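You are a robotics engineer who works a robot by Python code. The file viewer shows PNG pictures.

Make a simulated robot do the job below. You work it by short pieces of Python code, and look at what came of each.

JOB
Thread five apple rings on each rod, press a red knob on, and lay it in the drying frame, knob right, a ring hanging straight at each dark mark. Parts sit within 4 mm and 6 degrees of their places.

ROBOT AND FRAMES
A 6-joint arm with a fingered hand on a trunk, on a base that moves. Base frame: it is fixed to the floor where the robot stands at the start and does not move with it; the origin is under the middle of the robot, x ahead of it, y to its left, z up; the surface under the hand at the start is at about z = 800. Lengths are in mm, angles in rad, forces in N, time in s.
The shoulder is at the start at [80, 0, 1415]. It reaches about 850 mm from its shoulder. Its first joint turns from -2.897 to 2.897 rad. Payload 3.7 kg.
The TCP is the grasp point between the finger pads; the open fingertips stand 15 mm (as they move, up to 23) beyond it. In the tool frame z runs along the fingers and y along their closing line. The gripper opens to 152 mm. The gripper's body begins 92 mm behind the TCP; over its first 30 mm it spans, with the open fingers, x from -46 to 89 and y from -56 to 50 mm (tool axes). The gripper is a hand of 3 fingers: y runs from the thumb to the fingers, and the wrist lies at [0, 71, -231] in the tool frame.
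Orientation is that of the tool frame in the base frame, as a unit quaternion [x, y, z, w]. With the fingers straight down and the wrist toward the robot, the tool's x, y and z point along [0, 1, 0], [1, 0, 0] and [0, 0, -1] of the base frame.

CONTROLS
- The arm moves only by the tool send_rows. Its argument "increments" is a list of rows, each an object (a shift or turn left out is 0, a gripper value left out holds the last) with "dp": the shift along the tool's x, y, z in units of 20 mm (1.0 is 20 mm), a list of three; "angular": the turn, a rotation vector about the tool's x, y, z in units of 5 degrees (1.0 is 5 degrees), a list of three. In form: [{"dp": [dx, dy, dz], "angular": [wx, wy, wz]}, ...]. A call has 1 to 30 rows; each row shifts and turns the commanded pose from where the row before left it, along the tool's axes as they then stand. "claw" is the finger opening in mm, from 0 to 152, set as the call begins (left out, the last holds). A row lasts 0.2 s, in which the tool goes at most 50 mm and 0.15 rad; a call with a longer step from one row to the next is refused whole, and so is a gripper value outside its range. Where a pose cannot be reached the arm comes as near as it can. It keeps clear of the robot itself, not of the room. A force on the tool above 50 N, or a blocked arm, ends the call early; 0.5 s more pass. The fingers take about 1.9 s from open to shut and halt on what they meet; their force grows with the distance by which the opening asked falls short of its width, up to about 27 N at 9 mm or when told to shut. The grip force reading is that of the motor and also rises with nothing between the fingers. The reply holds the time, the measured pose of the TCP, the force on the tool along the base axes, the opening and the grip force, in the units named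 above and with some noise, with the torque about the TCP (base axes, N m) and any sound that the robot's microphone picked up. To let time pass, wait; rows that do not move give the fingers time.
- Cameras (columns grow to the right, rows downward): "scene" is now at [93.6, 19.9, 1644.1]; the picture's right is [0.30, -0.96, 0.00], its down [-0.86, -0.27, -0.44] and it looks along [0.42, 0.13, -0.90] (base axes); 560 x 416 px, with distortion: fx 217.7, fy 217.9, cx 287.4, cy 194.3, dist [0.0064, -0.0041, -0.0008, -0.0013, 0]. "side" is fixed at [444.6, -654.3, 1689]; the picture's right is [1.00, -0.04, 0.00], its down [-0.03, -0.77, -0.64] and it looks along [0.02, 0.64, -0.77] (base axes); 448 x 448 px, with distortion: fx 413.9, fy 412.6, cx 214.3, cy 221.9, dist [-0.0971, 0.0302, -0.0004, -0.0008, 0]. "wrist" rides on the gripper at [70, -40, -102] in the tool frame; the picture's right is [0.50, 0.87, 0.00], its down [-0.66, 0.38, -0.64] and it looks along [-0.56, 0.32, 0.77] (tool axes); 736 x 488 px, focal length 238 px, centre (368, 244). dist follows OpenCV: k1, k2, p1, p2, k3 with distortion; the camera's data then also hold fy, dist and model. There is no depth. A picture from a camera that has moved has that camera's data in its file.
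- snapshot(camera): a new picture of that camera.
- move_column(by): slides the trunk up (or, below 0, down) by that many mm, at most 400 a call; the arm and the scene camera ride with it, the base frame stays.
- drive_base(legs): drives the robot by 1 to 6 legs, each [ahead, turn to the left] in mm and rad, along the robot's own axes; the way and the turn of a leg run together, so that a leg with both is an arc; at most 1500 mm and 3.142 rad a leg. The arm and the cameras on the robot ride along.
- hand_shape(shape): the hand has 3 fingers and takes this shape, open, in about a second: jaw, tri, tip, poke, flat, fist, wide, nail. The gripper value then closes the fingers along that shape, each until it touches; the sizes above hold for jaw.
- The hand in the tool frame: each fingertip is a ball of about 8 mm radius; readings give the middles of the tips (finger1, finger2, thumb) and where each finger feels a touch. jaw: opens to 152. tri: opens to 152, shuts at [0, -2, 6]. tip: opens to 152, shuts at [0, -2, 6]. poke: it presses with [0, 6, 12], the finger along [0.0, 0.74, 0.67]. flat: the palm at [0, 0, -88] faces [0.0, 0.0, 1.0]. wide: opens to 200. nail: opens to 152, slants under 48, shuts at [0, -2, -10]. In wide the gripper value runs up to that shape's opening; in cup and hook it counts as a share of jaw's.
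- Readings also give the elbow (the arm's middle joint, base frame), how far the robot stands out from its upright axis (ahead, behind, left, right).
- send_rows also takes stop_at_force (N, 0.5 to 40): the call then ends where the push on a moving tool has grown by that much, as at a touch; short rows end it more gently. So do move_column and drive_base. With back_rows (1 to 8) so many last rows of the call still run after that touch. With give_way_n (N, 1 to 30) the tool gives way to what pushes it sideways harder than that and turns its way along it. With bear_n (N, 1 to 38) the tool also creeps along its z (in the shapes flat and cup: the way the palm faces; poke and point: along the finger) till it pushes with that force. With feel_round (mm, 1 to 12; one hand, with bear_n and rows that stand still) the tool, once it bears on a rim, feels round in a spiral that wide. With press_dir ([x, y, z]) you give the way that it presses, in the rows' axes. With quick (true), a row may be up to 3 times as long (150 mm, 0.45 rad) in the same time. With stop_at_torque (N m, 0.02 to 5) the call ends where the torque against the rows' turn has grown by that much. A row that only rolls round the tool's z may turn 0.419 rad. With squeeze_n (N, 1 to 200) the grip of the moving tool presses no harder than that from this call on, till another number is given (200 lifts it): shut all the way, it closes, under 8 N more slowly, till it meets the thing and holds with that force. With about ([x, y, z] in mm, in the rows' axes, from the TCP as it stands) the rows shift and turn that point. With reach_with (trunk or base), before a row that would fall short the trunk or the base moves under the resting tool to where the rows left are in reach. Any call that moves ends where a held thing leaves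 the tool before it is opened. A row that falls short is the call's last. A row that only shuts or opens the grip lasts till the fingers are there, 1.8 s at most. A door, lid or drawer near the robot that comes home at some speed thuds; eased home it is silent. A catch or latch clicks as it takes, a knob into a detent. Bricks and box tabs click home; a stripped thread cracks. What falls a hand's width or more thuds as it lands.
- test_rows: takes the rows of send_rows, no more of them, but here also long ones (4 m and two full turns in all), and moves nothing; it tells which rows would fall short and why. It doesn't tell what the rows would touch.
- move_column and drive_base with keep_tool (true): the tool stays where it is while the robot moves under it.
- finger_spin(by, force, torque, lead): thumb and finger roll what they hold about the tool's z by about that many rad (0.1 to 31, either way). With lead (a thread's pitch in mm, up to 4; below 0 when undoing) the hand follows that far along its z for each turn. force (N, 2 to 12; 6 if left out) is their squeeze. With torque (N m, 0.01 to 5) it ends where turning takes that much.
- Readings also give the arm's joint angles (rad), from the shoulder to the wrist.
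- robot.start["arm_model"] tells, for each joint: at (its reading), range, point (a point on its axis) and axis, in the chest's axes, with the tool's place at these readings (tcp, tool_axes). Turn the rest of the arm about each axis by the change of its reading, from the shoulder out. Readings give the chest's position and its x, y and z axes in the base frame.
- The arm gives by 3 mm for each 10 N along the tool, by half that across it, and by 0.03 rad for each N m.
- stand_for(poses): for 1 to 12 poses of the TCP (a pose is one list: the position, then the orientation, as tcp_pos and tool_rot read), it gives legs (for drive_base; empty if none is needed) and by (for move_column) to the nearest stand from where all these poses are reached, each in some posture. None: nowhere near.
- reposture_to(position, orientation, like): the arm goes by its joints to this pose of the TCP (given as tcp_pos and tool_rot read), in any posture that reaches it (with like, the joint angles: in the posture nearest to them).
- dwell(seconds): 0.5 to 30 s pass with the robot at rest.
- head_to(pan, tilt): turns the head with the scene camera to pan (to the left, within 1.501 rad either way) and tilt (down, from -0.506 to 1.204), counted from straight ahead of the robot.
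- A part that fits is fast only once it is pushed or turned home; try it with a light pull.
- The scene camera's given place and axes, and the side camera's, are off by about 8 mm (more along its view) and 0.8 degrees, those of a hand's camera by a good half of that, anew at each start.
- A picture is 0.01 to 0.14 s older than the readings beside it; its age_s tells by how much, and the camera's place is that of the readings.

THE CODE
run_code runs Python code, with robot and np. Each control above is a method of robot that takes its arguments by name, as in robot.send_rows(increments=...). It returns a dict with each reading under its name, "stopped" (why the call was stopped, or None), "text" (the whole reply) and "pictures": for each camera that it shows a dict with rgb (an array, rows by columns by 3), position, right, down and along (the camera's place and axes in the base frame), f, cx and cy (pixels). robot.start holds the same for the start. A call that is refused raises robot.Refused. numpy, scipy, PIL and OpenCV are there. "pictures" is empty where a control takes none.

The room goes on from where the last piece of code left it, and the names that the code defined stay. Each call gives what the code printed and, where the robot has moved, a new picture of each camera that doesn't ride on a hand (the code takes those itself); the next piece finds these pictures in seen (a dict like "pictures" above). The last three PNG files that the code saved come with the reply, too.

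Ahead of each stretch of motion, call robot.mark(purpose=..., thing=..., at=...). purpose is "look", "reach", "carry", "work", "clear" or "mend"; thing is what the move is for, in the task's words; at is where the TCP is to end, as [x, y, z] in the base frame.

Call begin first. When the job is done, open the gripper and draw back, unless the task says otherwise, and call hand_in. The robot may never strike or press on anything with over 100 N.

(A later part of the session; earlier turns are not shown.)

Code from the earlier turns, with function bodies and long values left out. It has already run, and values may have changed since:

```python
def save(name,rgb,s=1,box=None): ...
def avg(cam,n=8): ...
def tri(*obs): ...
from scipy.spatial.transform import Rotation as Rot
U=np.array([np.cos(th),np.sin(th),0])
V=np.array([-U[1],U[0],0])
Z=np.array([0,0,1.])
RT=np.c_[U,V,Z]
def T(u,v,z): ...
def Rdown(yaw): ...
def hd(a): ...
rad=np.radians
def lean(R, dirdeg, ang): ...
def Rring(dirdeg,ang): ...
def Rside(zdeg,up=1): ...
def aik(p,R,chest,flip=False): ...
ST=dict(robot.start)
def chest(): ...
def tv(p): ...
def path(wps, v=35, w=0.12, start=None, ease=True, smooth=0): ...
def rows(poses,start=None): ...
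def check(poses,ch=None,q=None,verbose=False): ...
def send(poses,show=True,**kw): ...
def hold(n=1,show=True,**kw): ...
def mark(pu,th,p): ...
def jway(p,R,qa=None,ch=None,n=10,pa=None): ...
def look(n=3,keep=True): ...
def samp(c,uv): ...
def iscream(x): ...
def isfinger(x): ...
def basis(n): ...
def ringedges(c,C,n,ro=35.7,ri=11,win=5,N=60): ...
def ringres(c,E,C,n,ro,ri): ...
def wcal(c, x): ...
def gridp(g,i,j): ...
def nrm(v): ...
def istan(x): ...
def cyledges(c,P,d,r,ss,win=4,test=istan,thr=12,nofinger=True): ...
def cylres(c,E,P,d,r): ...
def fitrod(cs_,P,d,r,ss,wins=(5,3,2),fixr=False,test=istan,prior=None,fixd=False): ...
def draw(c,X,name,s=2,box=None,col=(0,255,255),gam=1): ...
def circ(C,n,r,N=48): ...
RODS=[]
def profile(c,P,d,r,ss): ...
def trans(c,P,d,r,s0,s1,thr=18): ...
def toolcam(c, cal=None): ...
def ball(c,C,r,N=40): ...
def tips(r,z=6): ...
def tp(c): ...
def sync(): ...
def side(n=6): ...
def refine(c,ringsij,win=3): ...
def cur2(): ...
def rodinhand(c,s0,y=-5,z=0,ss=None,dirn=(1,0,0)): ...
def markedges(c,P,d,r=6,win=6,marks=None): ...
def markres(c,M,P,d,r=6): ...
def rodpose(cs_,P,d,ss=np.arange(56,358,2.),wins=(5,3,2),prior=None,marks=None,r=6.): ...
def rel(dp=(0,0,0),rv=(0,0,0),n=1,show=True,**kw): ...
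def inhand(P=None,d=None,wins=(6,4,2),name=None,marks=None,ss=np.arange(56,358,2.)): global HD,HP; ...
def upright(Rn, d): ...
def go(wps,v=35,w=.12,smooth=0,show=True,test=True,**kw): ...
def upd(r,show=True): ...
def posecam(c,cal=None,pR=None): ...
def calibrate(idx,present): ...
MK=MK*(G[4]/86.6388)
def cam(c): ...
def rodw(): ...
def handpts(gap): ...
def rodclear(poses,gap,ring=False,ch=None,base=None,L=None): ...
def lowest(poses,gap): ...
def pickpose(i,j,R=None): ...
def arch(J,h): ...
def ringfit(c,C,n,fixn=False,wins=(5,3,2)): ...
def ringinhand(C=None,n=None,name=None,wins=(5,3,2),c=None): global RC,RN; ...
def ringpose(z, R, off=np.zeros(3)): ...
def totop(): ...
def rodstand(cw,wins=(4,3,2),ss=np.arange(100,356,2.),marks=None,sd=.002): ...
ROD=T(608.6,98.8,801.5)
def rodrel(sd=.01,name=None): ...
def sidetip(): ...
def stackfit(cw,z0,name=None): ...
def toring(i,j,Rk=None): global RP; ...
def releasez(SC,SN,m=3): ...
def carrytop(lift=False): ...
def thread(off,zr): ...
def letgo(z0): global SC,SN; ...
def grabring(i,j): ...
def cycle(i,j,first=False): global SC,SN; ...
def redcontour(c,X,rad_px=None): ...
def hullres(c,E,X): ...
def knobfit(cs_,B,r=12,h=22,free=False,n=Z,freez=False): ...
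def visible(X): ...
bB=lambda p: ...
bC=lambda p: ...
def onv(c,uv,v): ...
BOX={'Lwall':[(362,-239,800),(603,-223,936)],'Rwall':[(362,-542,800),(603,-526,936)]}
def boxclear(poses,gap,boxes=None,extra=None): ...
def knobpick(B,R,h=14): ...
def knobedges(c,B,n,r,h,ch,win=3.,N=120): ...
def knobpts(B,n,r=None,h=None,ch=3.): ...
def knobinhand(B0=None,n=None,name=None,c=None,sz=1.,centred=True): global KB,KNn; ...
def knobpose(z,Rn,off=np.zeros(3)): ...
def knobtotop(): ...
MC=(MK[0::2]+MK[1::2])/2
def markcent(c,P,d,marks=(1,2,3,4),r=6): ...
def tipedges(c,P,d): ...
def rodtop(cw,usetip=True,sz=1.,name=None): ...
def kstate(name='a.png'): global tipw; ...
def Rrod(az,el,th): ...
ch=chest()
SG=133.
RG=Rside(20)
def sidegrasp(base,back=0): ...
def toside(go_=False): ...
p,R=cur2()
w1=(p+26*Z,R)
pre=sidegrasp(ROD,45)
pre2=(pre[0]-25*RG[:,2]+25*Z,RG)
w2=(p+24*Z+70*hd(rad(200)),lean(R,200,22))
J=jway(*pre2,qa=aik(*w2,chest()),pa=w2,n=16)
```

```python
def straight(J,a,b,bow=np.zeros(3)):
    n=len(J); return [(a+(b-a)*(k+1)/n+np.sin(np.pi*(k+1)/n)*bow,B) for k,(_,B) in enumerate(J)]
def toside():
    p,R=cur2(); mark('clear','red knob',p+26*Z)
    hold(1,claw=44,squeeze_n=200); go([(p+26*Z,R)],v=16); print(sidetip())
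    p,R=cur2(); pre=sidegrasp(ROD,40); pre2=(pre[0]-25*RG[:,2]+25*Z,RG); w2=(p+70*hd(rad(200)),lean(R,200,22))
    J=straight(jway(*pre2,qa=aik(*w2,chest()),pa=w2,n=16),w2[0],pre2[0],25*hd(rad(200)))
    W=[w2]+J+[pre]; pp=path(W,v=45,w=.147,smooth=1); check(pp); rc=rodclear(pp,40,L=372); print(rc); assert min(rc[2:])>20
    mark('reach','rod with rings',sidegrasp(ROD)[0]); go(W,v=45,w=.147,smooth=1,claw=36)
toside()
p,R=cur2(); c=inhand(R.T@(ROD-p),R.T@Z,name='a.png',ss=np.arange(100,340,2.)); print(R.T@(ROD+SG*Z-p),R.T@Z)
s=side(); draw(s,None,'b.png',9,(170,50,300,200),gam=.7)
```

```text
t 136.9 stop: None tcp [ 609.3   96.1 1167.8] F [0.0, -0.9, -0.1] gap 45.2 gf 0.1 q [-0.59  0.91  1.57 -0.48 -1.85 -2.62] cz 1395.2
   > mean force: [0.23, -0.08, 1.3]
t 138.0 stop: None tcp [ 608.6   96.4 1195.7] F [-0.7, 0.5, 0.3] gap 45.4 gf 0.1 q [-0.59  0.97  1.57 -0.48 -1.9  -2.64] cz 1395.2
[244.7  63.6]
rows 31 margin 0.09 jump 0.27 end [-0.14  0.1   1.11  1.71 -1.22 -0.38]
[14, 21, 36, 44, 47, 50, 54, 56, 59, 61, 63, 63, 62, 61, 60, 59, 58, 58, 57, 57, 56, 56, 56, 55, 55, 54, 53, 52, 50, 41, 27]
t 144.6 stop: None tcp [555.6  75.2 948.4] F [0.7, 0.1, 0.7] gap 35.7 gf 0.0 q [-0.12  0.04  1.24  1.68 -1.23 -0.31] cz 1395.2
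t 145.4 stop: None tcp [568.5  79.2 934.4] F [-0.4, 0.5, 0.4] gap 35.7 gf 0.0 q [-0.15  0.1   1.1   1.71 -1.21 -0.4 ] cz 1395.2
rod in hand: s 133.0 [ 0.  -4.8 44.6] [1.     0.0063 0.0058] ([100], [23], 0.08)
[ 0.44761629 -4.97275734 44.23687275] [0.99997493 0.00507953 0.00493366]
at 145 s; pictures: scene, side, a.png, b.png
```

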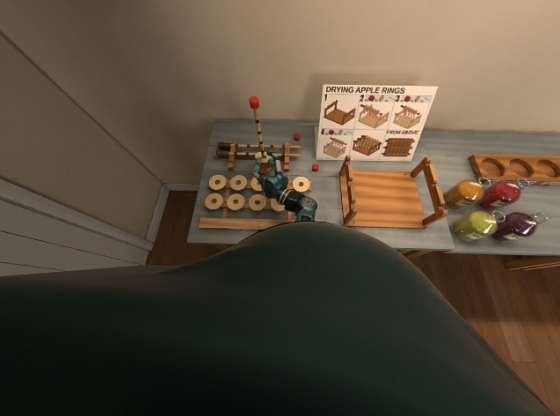

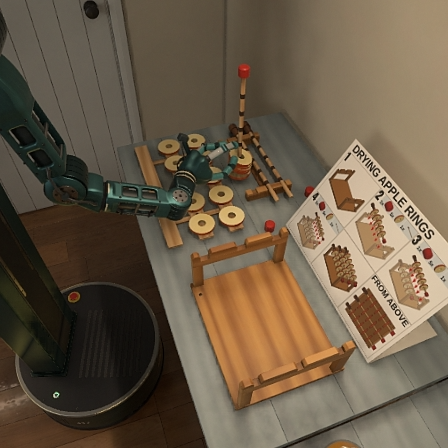

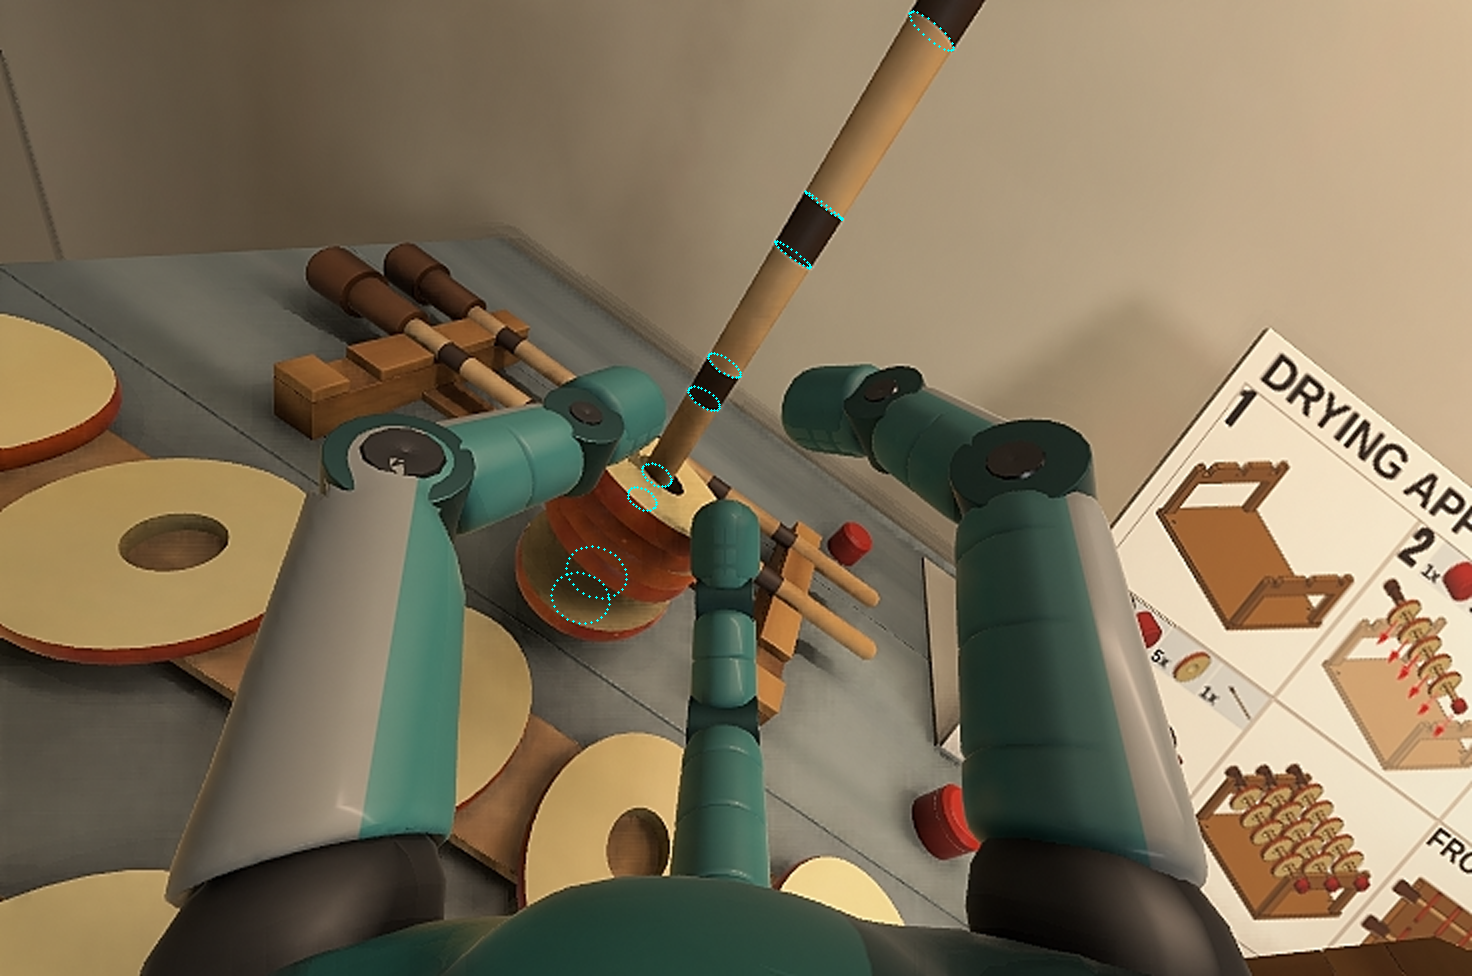

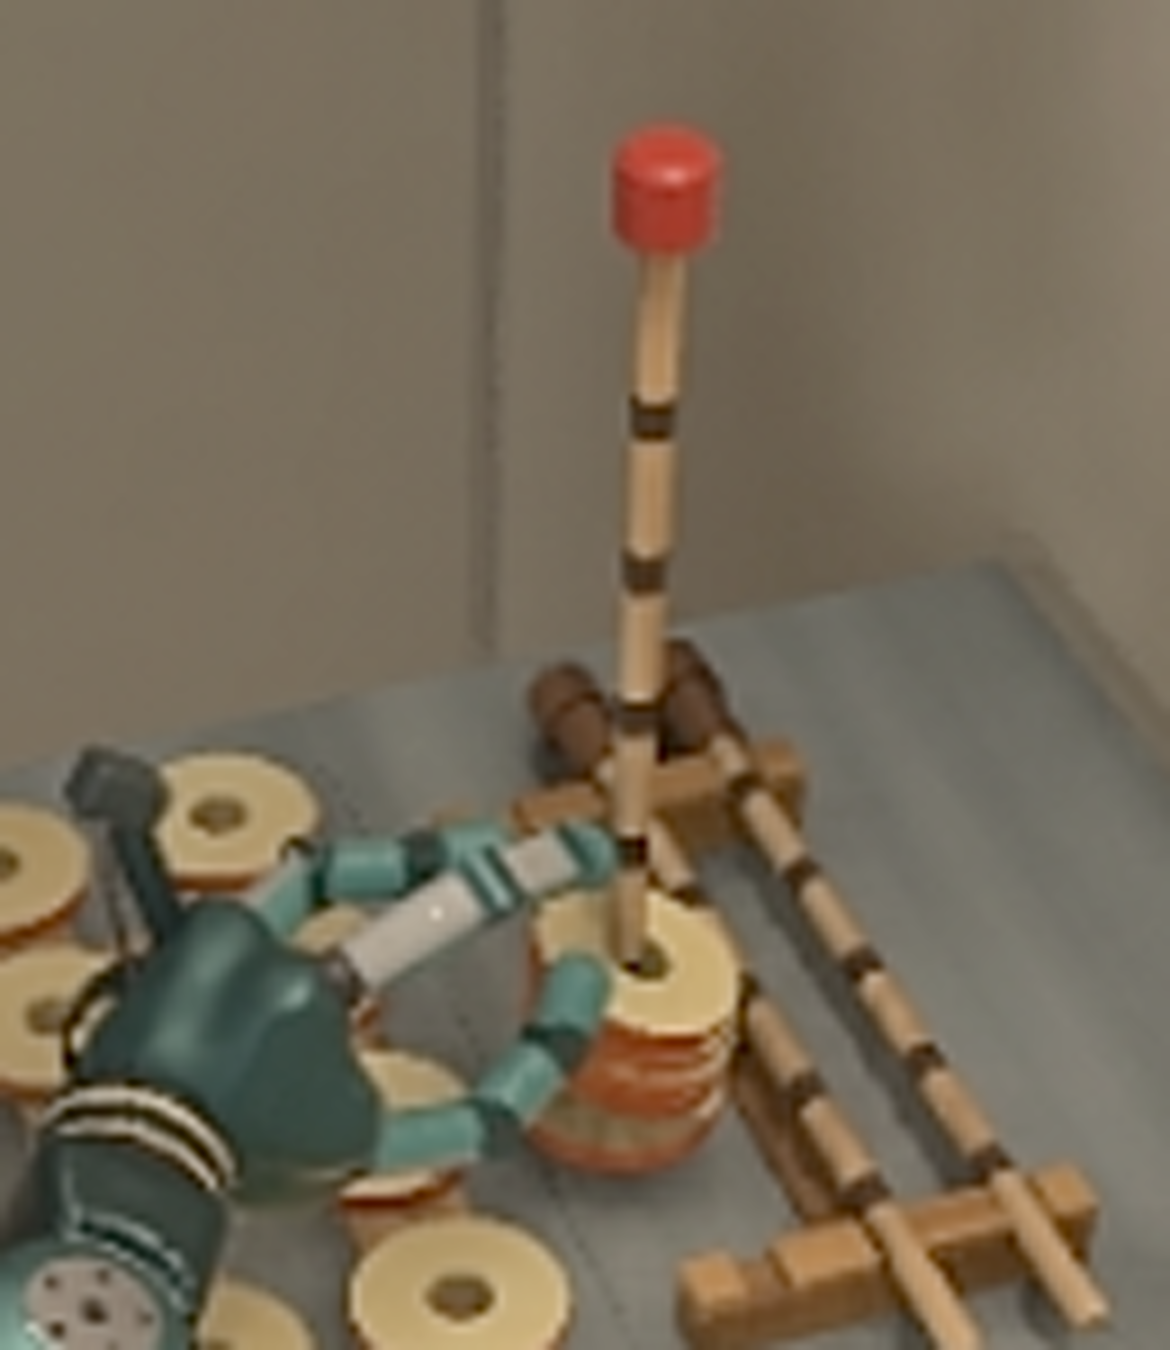

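```python
import inspect
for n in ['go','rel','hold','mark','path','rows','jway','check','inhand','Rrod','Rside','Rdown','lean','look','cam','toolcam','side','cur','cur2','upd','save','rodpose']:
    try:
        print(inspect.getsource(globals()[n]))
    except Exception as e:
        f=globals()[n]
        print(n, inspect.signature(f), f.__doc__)
c=look()
save(c['rgb'],'w.png') if 'rgb' in c else None
```

```text
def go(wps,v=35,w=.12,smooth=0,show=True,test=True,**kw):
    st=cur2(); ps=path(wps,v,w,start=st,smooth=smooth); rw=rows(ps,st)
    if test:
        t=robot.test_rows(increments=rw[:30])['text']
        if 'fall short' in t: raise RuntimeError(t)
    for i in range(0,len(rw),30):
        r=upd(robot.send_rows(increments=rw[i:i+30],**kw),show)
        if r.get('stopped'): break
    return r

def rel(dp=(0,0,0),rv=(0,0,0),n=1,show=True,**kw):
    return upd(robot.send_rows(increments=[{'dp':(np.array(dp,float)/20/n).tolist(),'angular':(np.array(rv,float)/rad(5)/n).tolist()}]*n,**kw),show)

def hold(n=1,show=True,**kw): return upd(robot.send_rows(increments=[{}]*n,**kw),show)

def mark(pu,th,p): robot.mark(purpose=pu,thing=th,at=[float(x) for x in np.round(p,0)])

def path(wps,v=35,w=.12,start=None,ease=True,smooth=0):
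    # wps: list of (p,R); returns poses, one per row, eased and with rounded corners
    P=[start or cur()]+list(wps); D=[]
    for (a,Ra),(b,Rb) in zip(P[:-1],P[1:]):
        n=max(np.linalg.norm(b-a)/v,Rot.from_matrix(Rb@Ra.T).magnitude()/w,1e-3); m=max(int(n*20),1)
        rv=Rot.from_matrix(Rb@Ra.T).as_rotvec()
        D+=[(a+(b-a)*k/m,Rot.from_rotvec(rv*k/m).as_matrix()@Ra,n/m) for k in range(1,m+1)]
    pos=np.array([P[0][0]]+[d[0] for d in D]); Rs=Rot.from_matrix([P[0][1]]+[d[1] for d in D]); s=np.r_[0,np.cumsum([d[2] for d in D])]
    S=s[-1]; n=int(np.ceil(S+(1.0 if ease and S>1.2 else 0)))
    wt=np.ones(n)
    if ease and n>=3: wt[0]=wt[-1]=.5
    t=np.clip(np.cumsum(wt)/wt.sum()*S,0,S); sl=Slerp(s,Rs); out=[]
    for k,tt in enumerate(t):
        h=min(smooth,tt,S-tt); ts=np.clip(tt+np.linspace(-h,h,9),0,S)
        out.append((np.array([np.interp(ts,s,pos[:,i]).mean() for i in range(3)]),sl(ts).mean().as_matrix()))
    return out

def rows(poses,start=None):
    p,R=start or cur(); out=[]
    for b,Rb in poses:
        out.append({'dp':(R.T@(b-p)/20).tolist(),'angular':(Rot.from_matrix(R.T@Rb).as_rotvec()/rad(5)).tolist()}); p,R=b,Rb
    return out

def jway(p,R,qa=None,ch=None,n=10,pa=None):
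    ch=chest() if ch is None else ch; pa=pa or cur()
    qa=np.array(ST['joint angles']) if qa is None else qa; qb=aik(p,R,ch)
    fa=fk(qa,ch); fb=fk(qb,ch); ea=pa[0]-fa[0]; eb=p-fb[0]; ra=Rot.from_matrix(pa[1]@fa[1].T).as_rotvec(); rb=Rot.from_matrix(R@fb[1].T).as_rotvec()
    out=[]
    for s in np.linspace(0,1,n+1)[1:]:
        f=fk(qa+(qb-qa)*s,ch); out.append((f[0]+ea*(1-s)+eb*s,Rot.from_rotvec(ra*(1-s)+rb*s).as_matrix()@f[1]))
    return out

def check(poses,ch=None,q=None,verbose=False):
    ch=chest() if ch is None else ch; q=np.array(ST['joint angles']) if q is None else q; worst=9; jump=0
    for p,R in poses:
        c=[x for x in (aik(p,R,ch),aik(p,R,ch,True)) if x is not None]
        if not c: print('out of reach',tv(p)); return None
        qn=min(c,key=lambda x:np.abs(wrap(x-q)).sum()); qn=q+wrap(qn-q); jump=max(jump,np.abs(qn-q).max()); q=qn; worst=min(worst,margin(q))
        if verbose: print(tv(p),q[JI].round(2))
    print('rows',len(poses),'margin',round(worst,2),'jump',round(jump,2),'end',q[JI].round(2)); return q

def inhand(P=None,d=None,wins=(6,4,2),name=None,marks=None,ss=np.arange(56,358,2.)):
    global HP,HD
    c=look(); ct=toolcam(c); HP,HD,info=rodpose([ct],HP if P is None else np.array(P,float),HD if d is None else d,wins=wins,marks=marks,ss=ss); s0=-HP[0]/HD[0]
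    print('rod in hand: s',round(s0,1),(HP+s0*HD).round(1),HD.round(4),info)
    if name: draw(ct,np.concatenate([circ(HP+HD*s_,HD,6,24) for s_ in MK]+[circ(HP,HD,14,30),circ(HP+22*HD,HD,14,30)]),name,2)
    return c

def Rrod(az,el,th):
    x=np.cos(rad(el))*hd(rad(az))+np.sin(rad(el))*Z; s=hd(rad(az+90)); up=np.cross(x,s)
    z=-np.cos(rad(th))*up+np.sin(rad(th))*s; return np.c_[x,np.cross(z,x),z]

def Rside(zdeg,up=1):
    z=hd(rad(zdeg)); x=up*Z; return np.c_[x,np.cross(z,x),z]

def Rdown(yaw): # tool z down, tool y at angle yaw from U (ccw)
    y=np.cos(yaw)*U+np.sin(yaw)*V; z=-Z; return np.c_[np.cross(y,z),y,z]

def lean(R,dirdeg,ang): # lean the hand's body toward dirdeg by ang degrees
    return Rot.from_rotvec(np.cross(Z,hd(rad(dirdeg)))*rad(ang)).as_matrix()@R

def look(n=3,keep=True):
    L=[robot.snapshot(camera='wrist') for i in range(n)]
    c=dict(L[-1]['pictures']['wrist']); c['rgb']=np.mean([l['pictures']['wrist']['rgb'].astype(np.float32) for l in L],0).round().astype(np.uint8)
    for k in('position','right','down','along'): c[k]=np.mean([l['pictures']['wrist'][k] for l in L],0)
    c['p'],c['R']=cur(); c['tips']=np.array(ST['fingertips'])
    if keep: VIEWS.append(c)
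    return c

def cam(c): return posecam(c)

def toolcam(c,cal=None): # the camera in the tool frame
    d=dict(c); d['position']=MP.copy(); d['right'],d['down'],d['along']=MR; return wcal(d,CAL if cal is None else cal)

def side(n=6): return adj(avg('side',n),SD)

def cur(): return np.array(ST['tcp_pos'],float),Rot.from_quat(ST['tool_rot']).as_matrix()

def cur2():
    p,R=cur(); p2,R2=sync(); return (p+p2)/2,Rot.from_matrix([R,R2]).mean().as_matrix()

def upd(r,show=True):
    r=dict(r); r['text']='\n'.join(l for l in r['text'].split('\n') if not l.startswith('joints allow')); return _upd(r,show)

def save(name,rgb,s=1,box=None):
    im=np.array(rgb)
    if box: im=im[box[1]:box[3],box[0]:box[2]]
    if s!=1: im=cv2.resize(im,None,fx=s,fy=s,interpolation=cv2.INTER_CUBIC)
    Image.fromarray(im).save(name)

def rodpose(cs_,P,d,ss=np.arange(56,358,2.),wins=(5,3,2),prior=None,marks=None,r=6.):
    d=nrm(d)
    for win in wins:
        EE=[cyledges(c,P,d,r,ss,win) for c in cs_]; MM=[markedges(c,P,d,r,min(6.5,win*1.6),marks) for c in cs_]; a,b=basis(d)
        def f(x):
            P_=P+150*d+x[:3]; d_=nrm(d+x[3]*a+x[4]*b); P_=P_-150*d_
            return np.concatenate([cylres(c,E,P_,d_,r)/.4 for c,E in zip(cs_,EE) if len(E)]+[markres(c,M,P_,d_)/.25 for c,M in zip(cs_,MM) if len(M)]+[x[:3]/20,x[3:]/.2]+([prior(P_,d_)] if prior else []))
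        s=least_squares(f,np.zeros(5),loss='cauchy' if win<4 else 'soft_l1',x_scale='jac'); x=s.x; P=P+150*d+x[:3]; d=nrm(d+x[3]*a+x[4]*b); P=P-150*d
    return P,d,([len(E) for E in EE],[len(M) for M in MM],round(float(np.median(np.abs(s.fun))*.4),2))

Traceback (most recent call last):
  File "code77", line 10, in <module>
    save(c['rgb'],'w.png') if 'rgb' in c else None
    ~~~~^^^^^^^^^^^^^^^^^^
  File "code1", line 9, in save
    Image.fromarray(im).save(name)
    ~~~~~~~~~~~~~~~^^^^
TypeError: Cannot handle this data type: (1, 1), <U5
at 145 s; pictures: none, as the robot has not moved
```

```python
c=inhand(HP,HD,name='w.png')
s=side(); save('s.png',s['rgb'],2)
print(ST['text'])
print(BOX)
```

```text
rod in hand: s 133.1 [ 0.  -4.8 44.6] [1.     0.0065 0.0054] ([112], [23], 0.09)
clock: 145.4
tcp_pos: [522.6, 237.4, 934.4]
tool_rot: [0.669, 0.223, 0.674, -0.22]
ft_force: [-0.4, 0.5, 0.4]
wrist_torque: [0.0, 0.0, -0.01]
finger_gap: 35.7
grasp_force: 0.0
shape: jaw
fingertips: [[23.3, 13.2, 6.1], [-22.9, 12.7, 6.4], [-0.3, -26.7, 6.3]]
joint angles: [-0.147, 0.103, 0.0, 1.103, 1.714, -1.213, -0.396]
elbow: [149.0, 8.8, 1060.7]
trunk travel left (down, up): [-755.0, 85.0]
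robot x, y, heading: [-2.4, -0.3, -0.0]
stands out: [549.0, 268.0, 304.0, 304.0]
chest position: [-0.3, -0.3, 1395.2]
chest axes: [[1.0, 0.0, 0.0], [0.0, 1.0, -0.0001], [0.0, 0.0001, 1.0]]
head pan, tilt: [0.3, 1.117]
{'Lwall': [(362, -239, 800), (603, -223, 936)], 'Rwall': [(362, -542, 800), (603, -526, 936)]}
at 145 s; pictures: w.png, s.png
```

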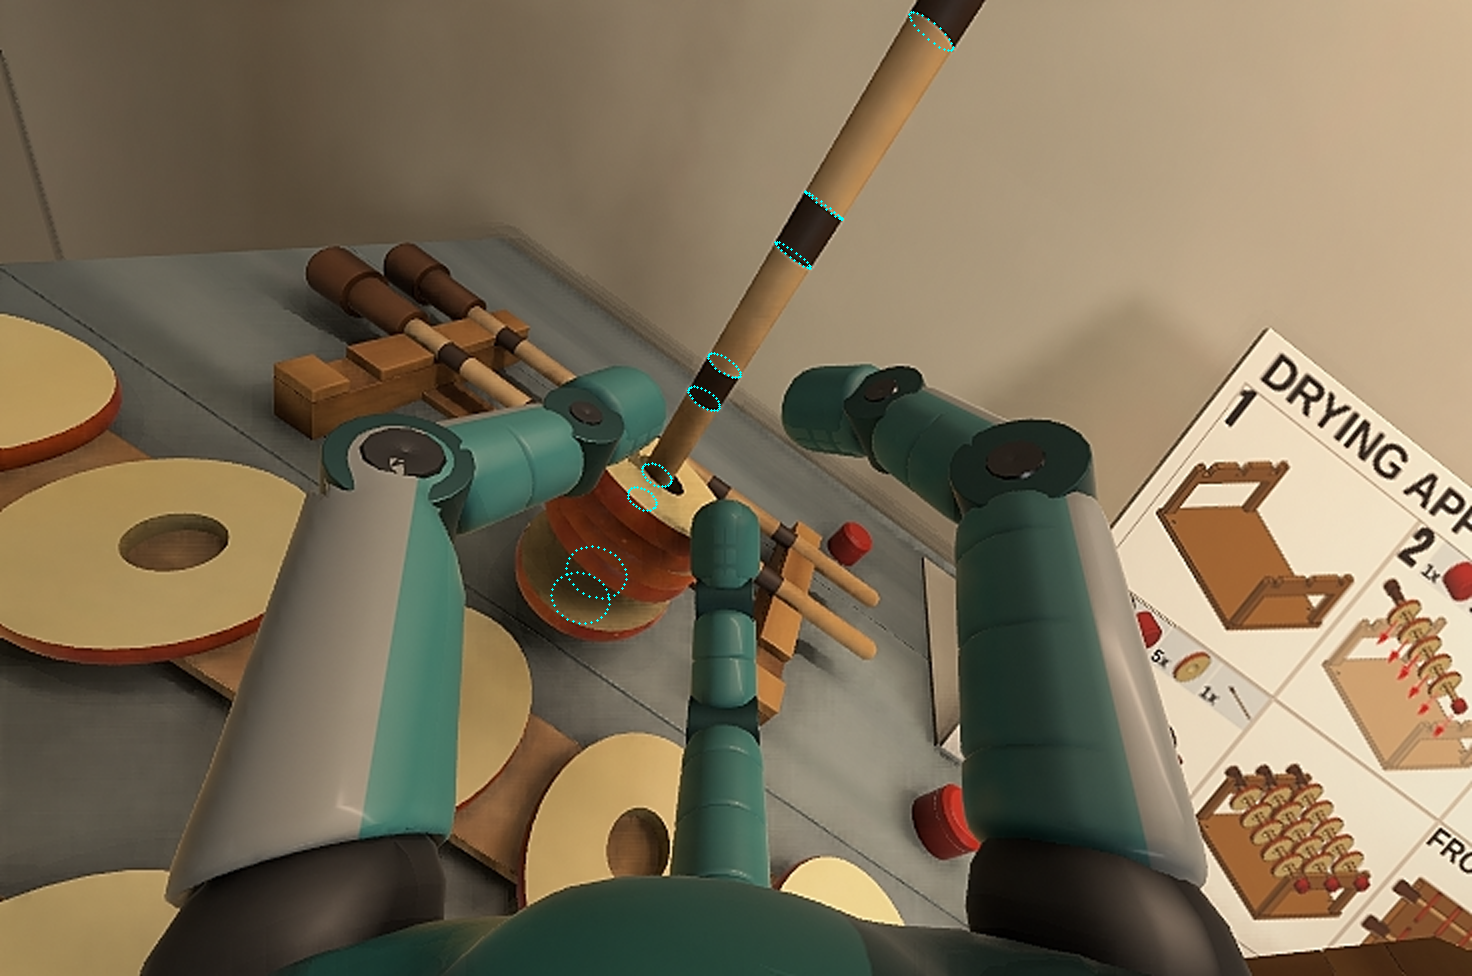

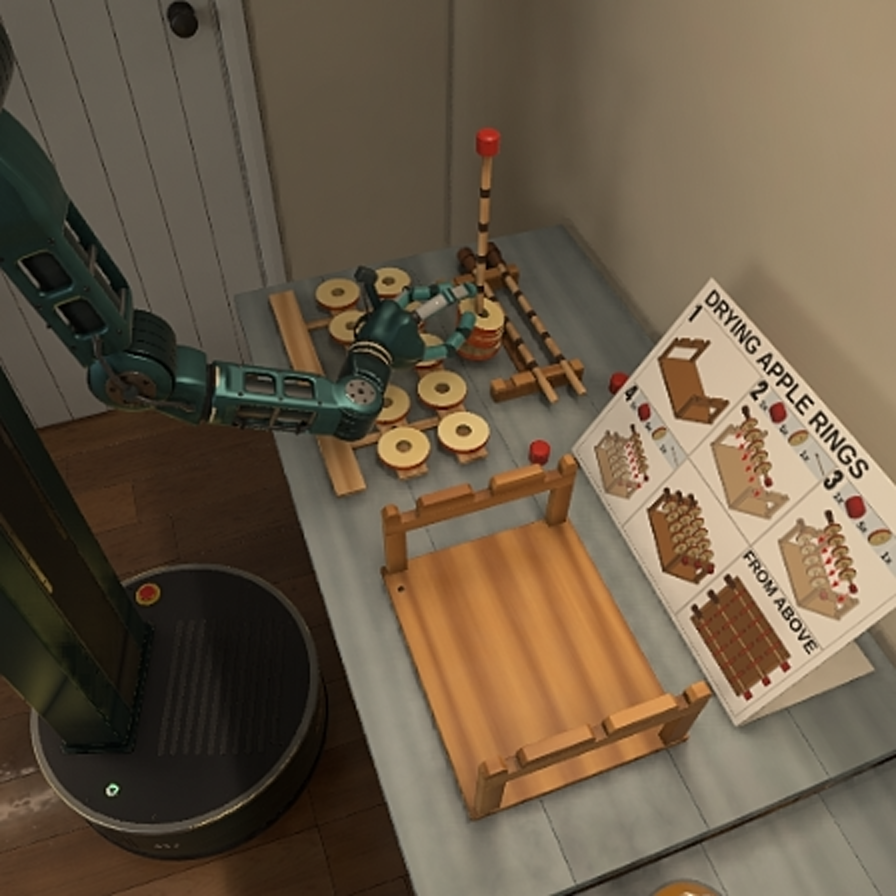

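```python
p,R=cur2(); mark('reach','rod with rings',p+R@np.array([0,0,39.3]))
r=go([(p+R@np.array([0,-0.1,39.3]),RG)],v=16)
c=inhand(HP-np.array([0,0,39.3]),HD,name='w.png')
```

```text
t 146.4 stop: None tcp [606.6  93.7 930.4] F [-0.1, 0.3, -0.4] gap 35.7 gf 0.1 q [-0.2   0.24  0.92  1.76 -1.17 -0.46] cz 1395.2
rod in hand: s 92.0 [  0.  -16.8 -30.8] [ 0.9462 -0.0223 -0.3227] ([21], [3], 0.29)
at 147 s; pictures: scene, side, w.png
```

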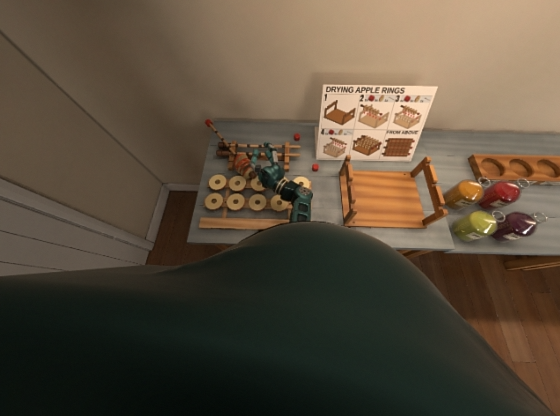

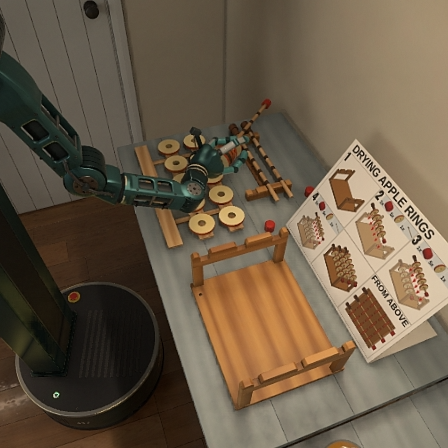

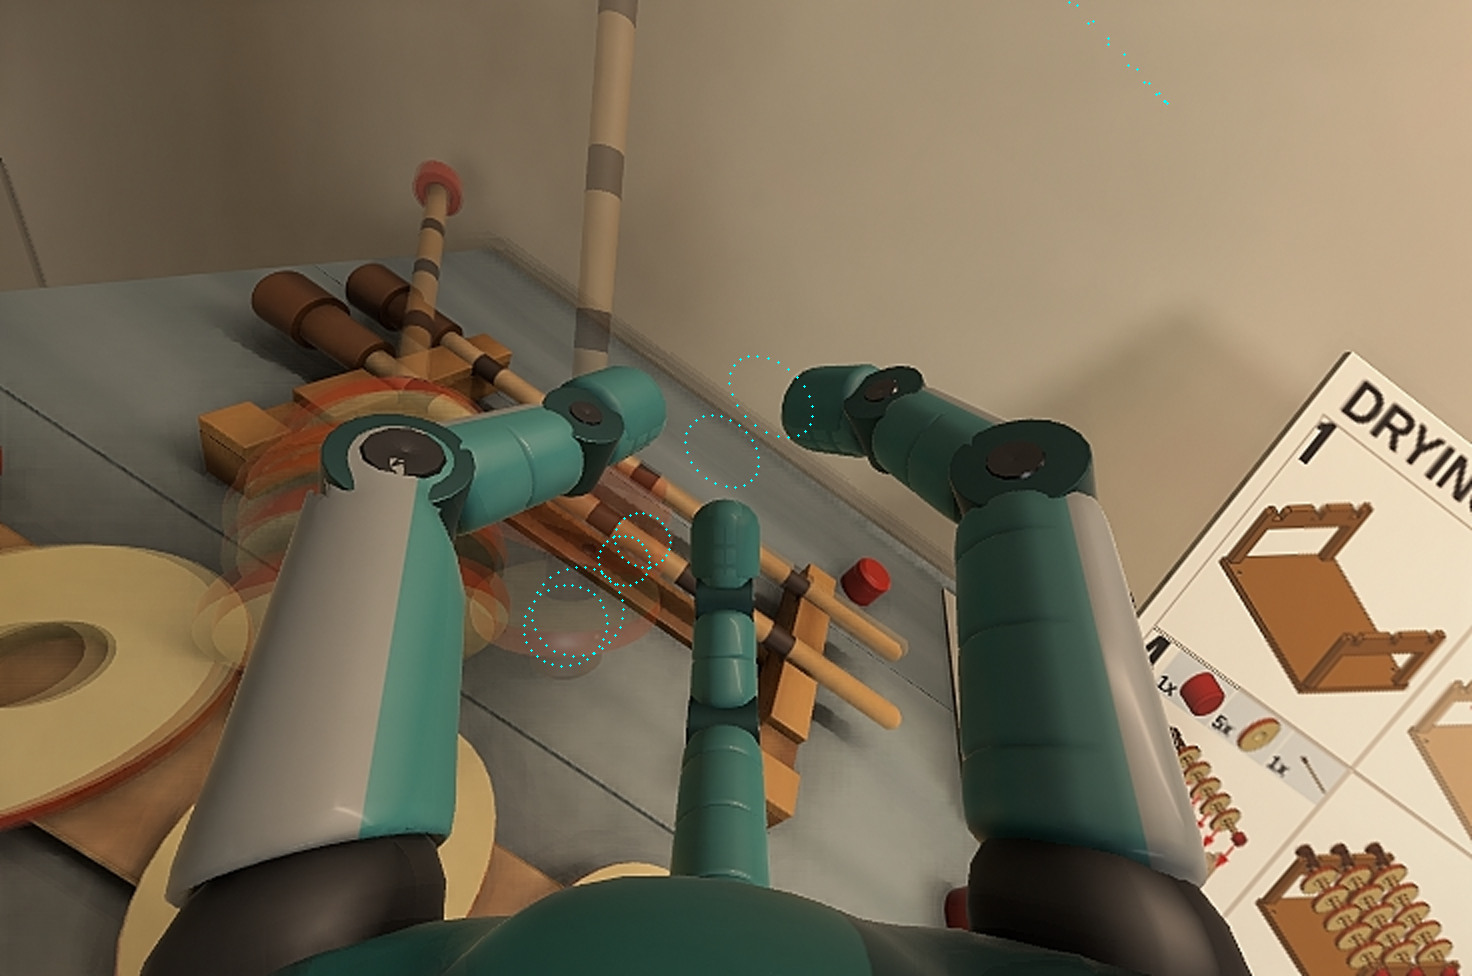

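```python
print(ST['text'])
c=look(); save('w.png',c['rgb'],2)
s=side(); save('s.png',s['rgb'],5,(130,70,330,260))
sc=avg('scene',6); save('sc.png',sc['rgb'],6,(180,100,350,240))
print(robot.snapshot(camera='side')['text'])
```

```text
clock: 146.4
tcp_pos: [555.0, 262.1, 930.4]
tool_rot: [0.672, 0.218, 0.671, -0.224]
ft_force: [-0.1, 0.3, -0.4]
wrist_torque: [-0.03, 0.0, 0.01]
finger_gap: 35.7
grasp_force: 0.1
shape: jaw
fingertips: [[23.3, 13.2, 6.1], [-22.9, 12.7, 6.4], [-0.3, -26.7, 6.3]]
joint angles: [-0.204, 0.236, 0.0, 0.915, 1.765, -1.171, -0.456]
elbow: [190.0, 22.3, 1070.4]
trunk travel left (down, up): [-755.0, 85.0]
robot x, y, heading: [-2.4, -0.3, -0.0]
stands out: [581.0, 268.0, 304.0, 304.0]
chest position: [-0.0, -0.1, 1395.2]
chest axes: [[1.0, 0.0, -0.0003], [0.0, 1.0, -0.0002], [0.0003, 0.0002, 1.0]]
head pan, tilt: [0.3, 1.117]
taken
at 147 s; pictures: w.png, s.png, sc.png
```

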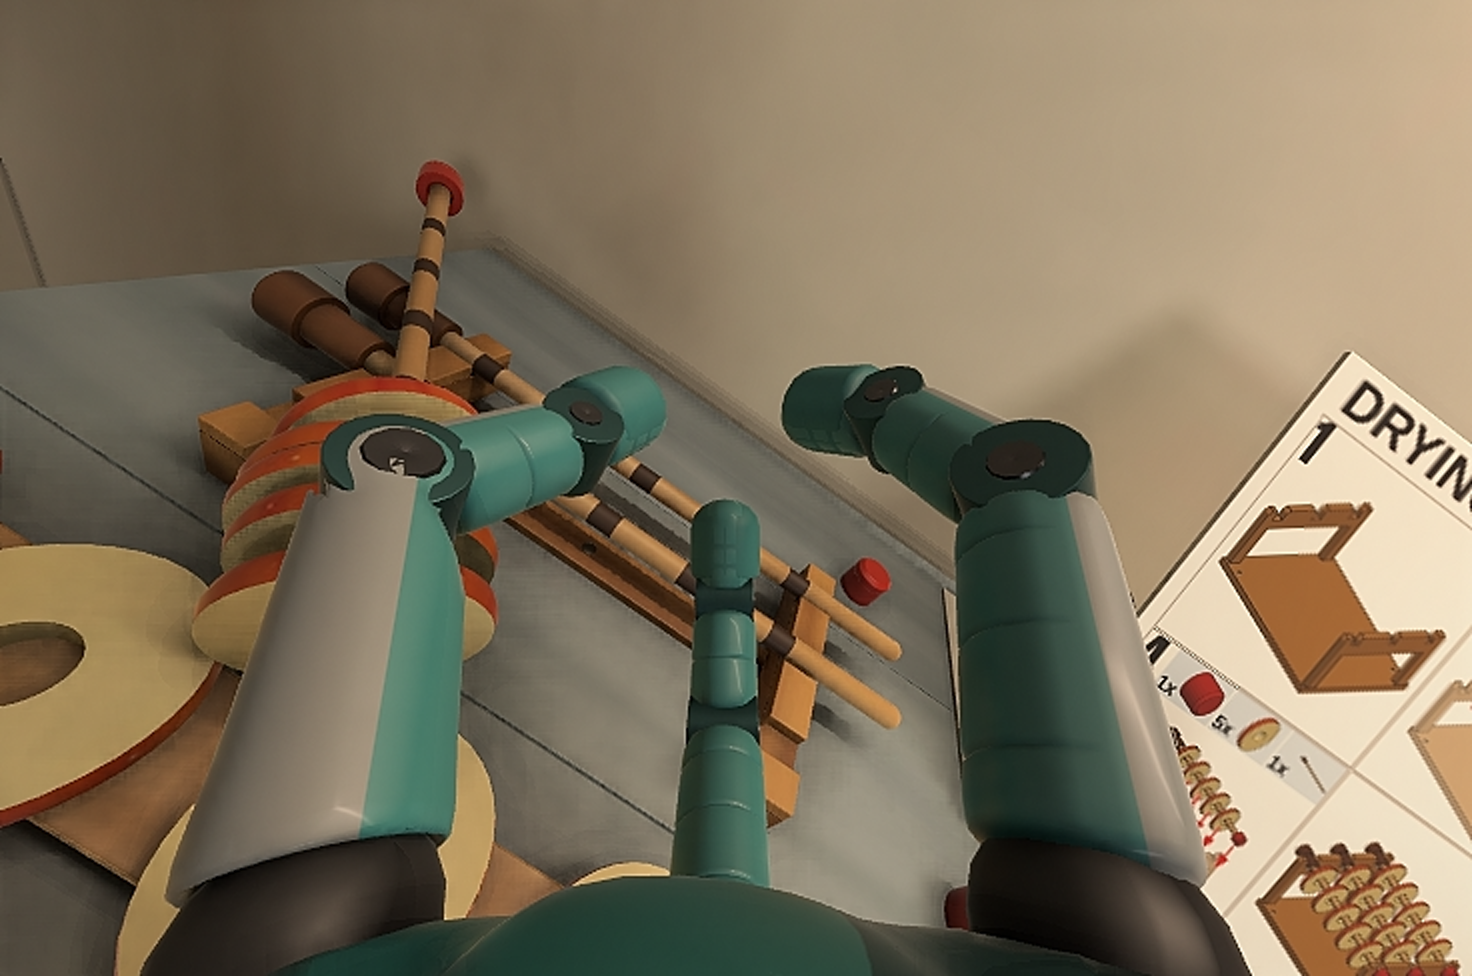

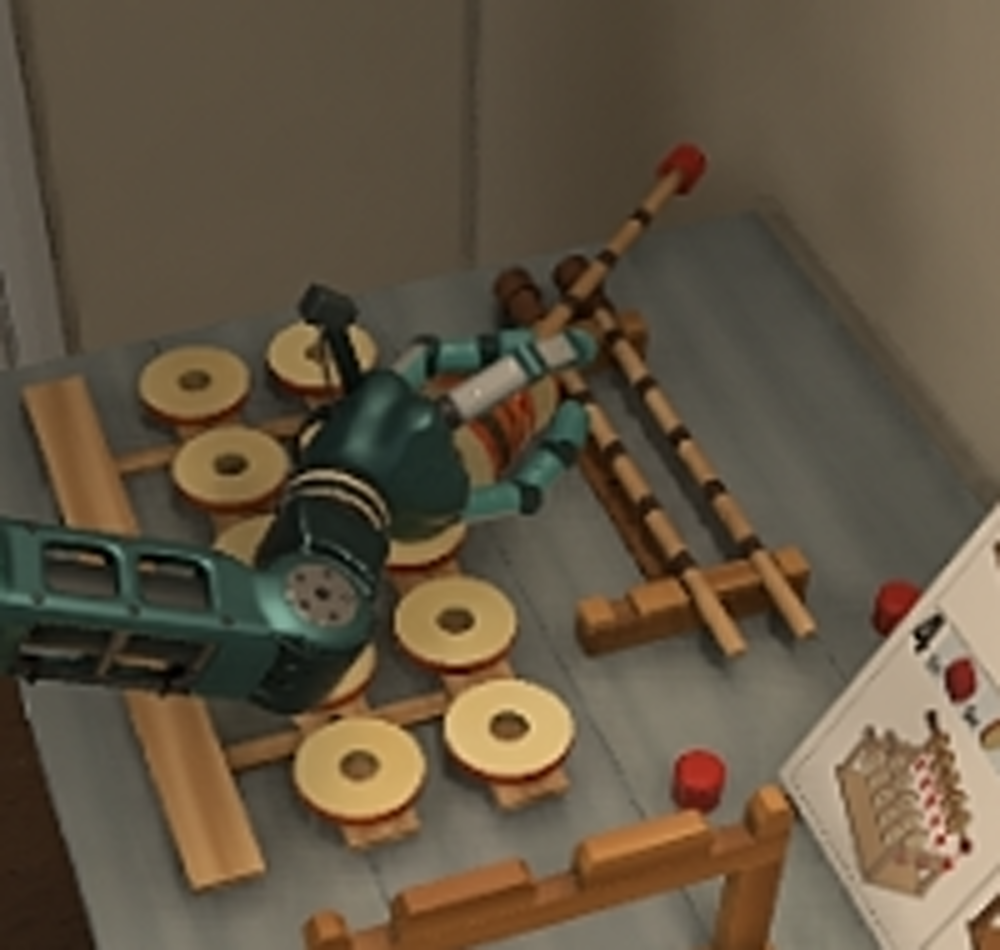

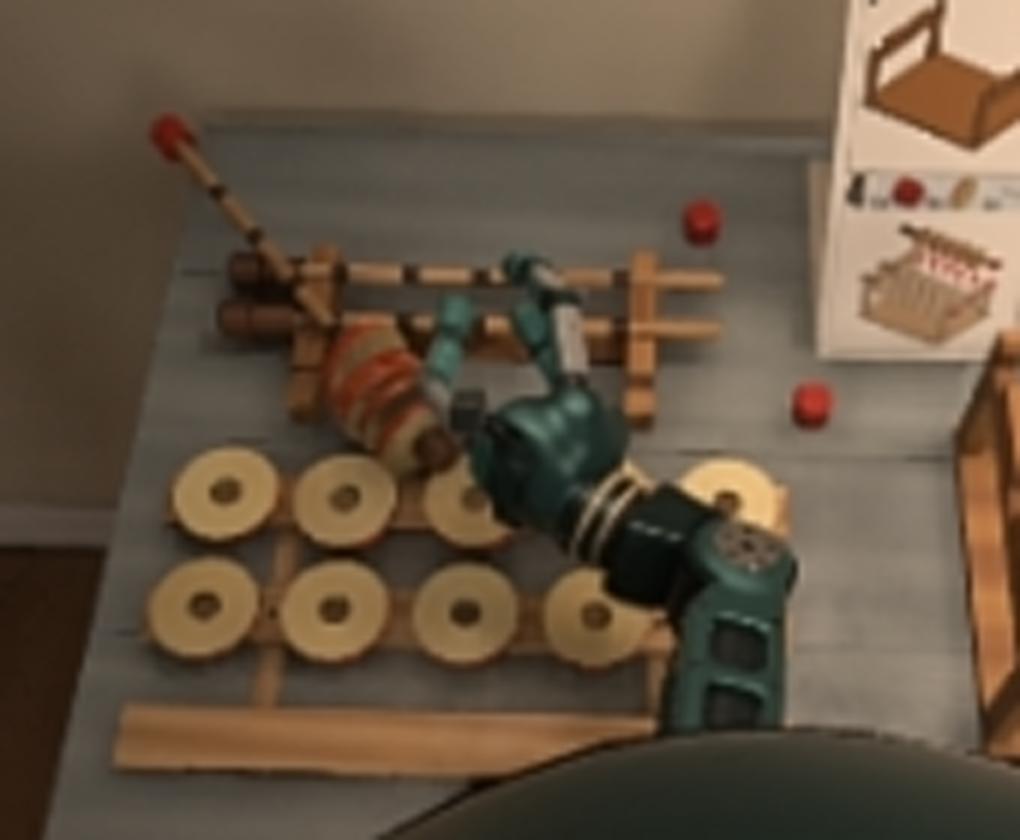

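```python
cw=cam(c)
Kc,e=tri((cw,np.array([219.7,93.3])),(s,np.array([266.0,103.0]))); print('knob',tv(Kc),e)
# marks 4 (290), 3 (238)
M4,e=tri((cw,np.array([216.3,112.8])),(s,np.array([257.7,112.7]))); print('m4',tv(M4),e)
M3,e=tri((cw,np.array([213.2,132.8])),(s,np.array([250.3,121.4]))); print('m3',tv(M3),e)
M2,e=tri((cw,np.array([209.0,160.5])),(s,np.array([243.2,130.5]))); print('m2',tv(M2),e)
d=nrm(Kc-M2); P0=M2-d*MC[2]
P0,d,info=rodpose([cw,s],P0,d,ss=np.arange(130,345,2.),wins=(4,3,2))
print(tv(P0),d@RT,info,'az',np.degrees(np.arctan2(d@V,d@U)),'el',np.degrees(np.arcsin(d[2])))
FP,FD=P0,d
for s_ in (0,22,52,80,110,133,160,185,238,290,360): print(s_,tv(FP+FD*s_))
X=np.concatenate([circ(FP+FD*s_,FD,6,16) for s_ in MK]+[circ(FP,FD,14,30),circ(FP+22*FD,FD,14,30),circ(FP+348.5*FD,FD,13.4,30)])
draw(cw,X,'w.png',3,(60,50,400,380)); draw(s,X,'s.png',7,(180,80,310,210)); draw(sc,X,'sc.png',8,(190,110,310,200))
print(RODS)
```

```text
knob [818.2 371.8 850.6] [array([-0.2, -0.3]), array([0. , 0.1])]
m4 [767.2 327.6 850.5] [array([-0.1, -0.2]), array([0. , 0.1])]
m3 [723.2 288.5 852.5] [array([0.3, 0.6]), array([-0. , -0.2])]
m2 [684.1 254.3 849.3] [array([0.3, 0.9]), array([-0. , -0.2])]
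[546.9 137.5 838. ] [0.75771051 0.65195463 0.02880888] ([151, 0], [10, 0], 0.08) az 40.70959393856521 el 1.6508557342358308
0 [546.9 137.5 838. ]
22 [563.6 151.8 838.7]
52 [586.3 171.4 839.5]
80 [607.6 189.6 840.3]
110 [630.3 209.2 841.2]
133 [647.7 224.2 841.9]
160 [668.2 241.8 842.6]
185 [687.1 258.1 843.3]
238 [727.3 292.6 844.9]
290 [766.7 326.5 846.4]
360 [819.7 372.2 848.4]
[(array([508.56410009, 474.99505768, 829.00042242]), array([ 2.82923864e-01, -9.59142371e-01,  6.84121956e-08])), (array([553.43117193, 488.28502678, 829.000149  ]), array([ 2.84458685e-01, -9.58688300e-01,  6.78879456e-08])), (array([595.9166746 , 500.86930565, 829.00082068]), array([ 2.82322196e-01, -9.59319643e-01,  1.31283684e-07]))]
at 147 s; pictures: w.png, s.png, sc.png
```

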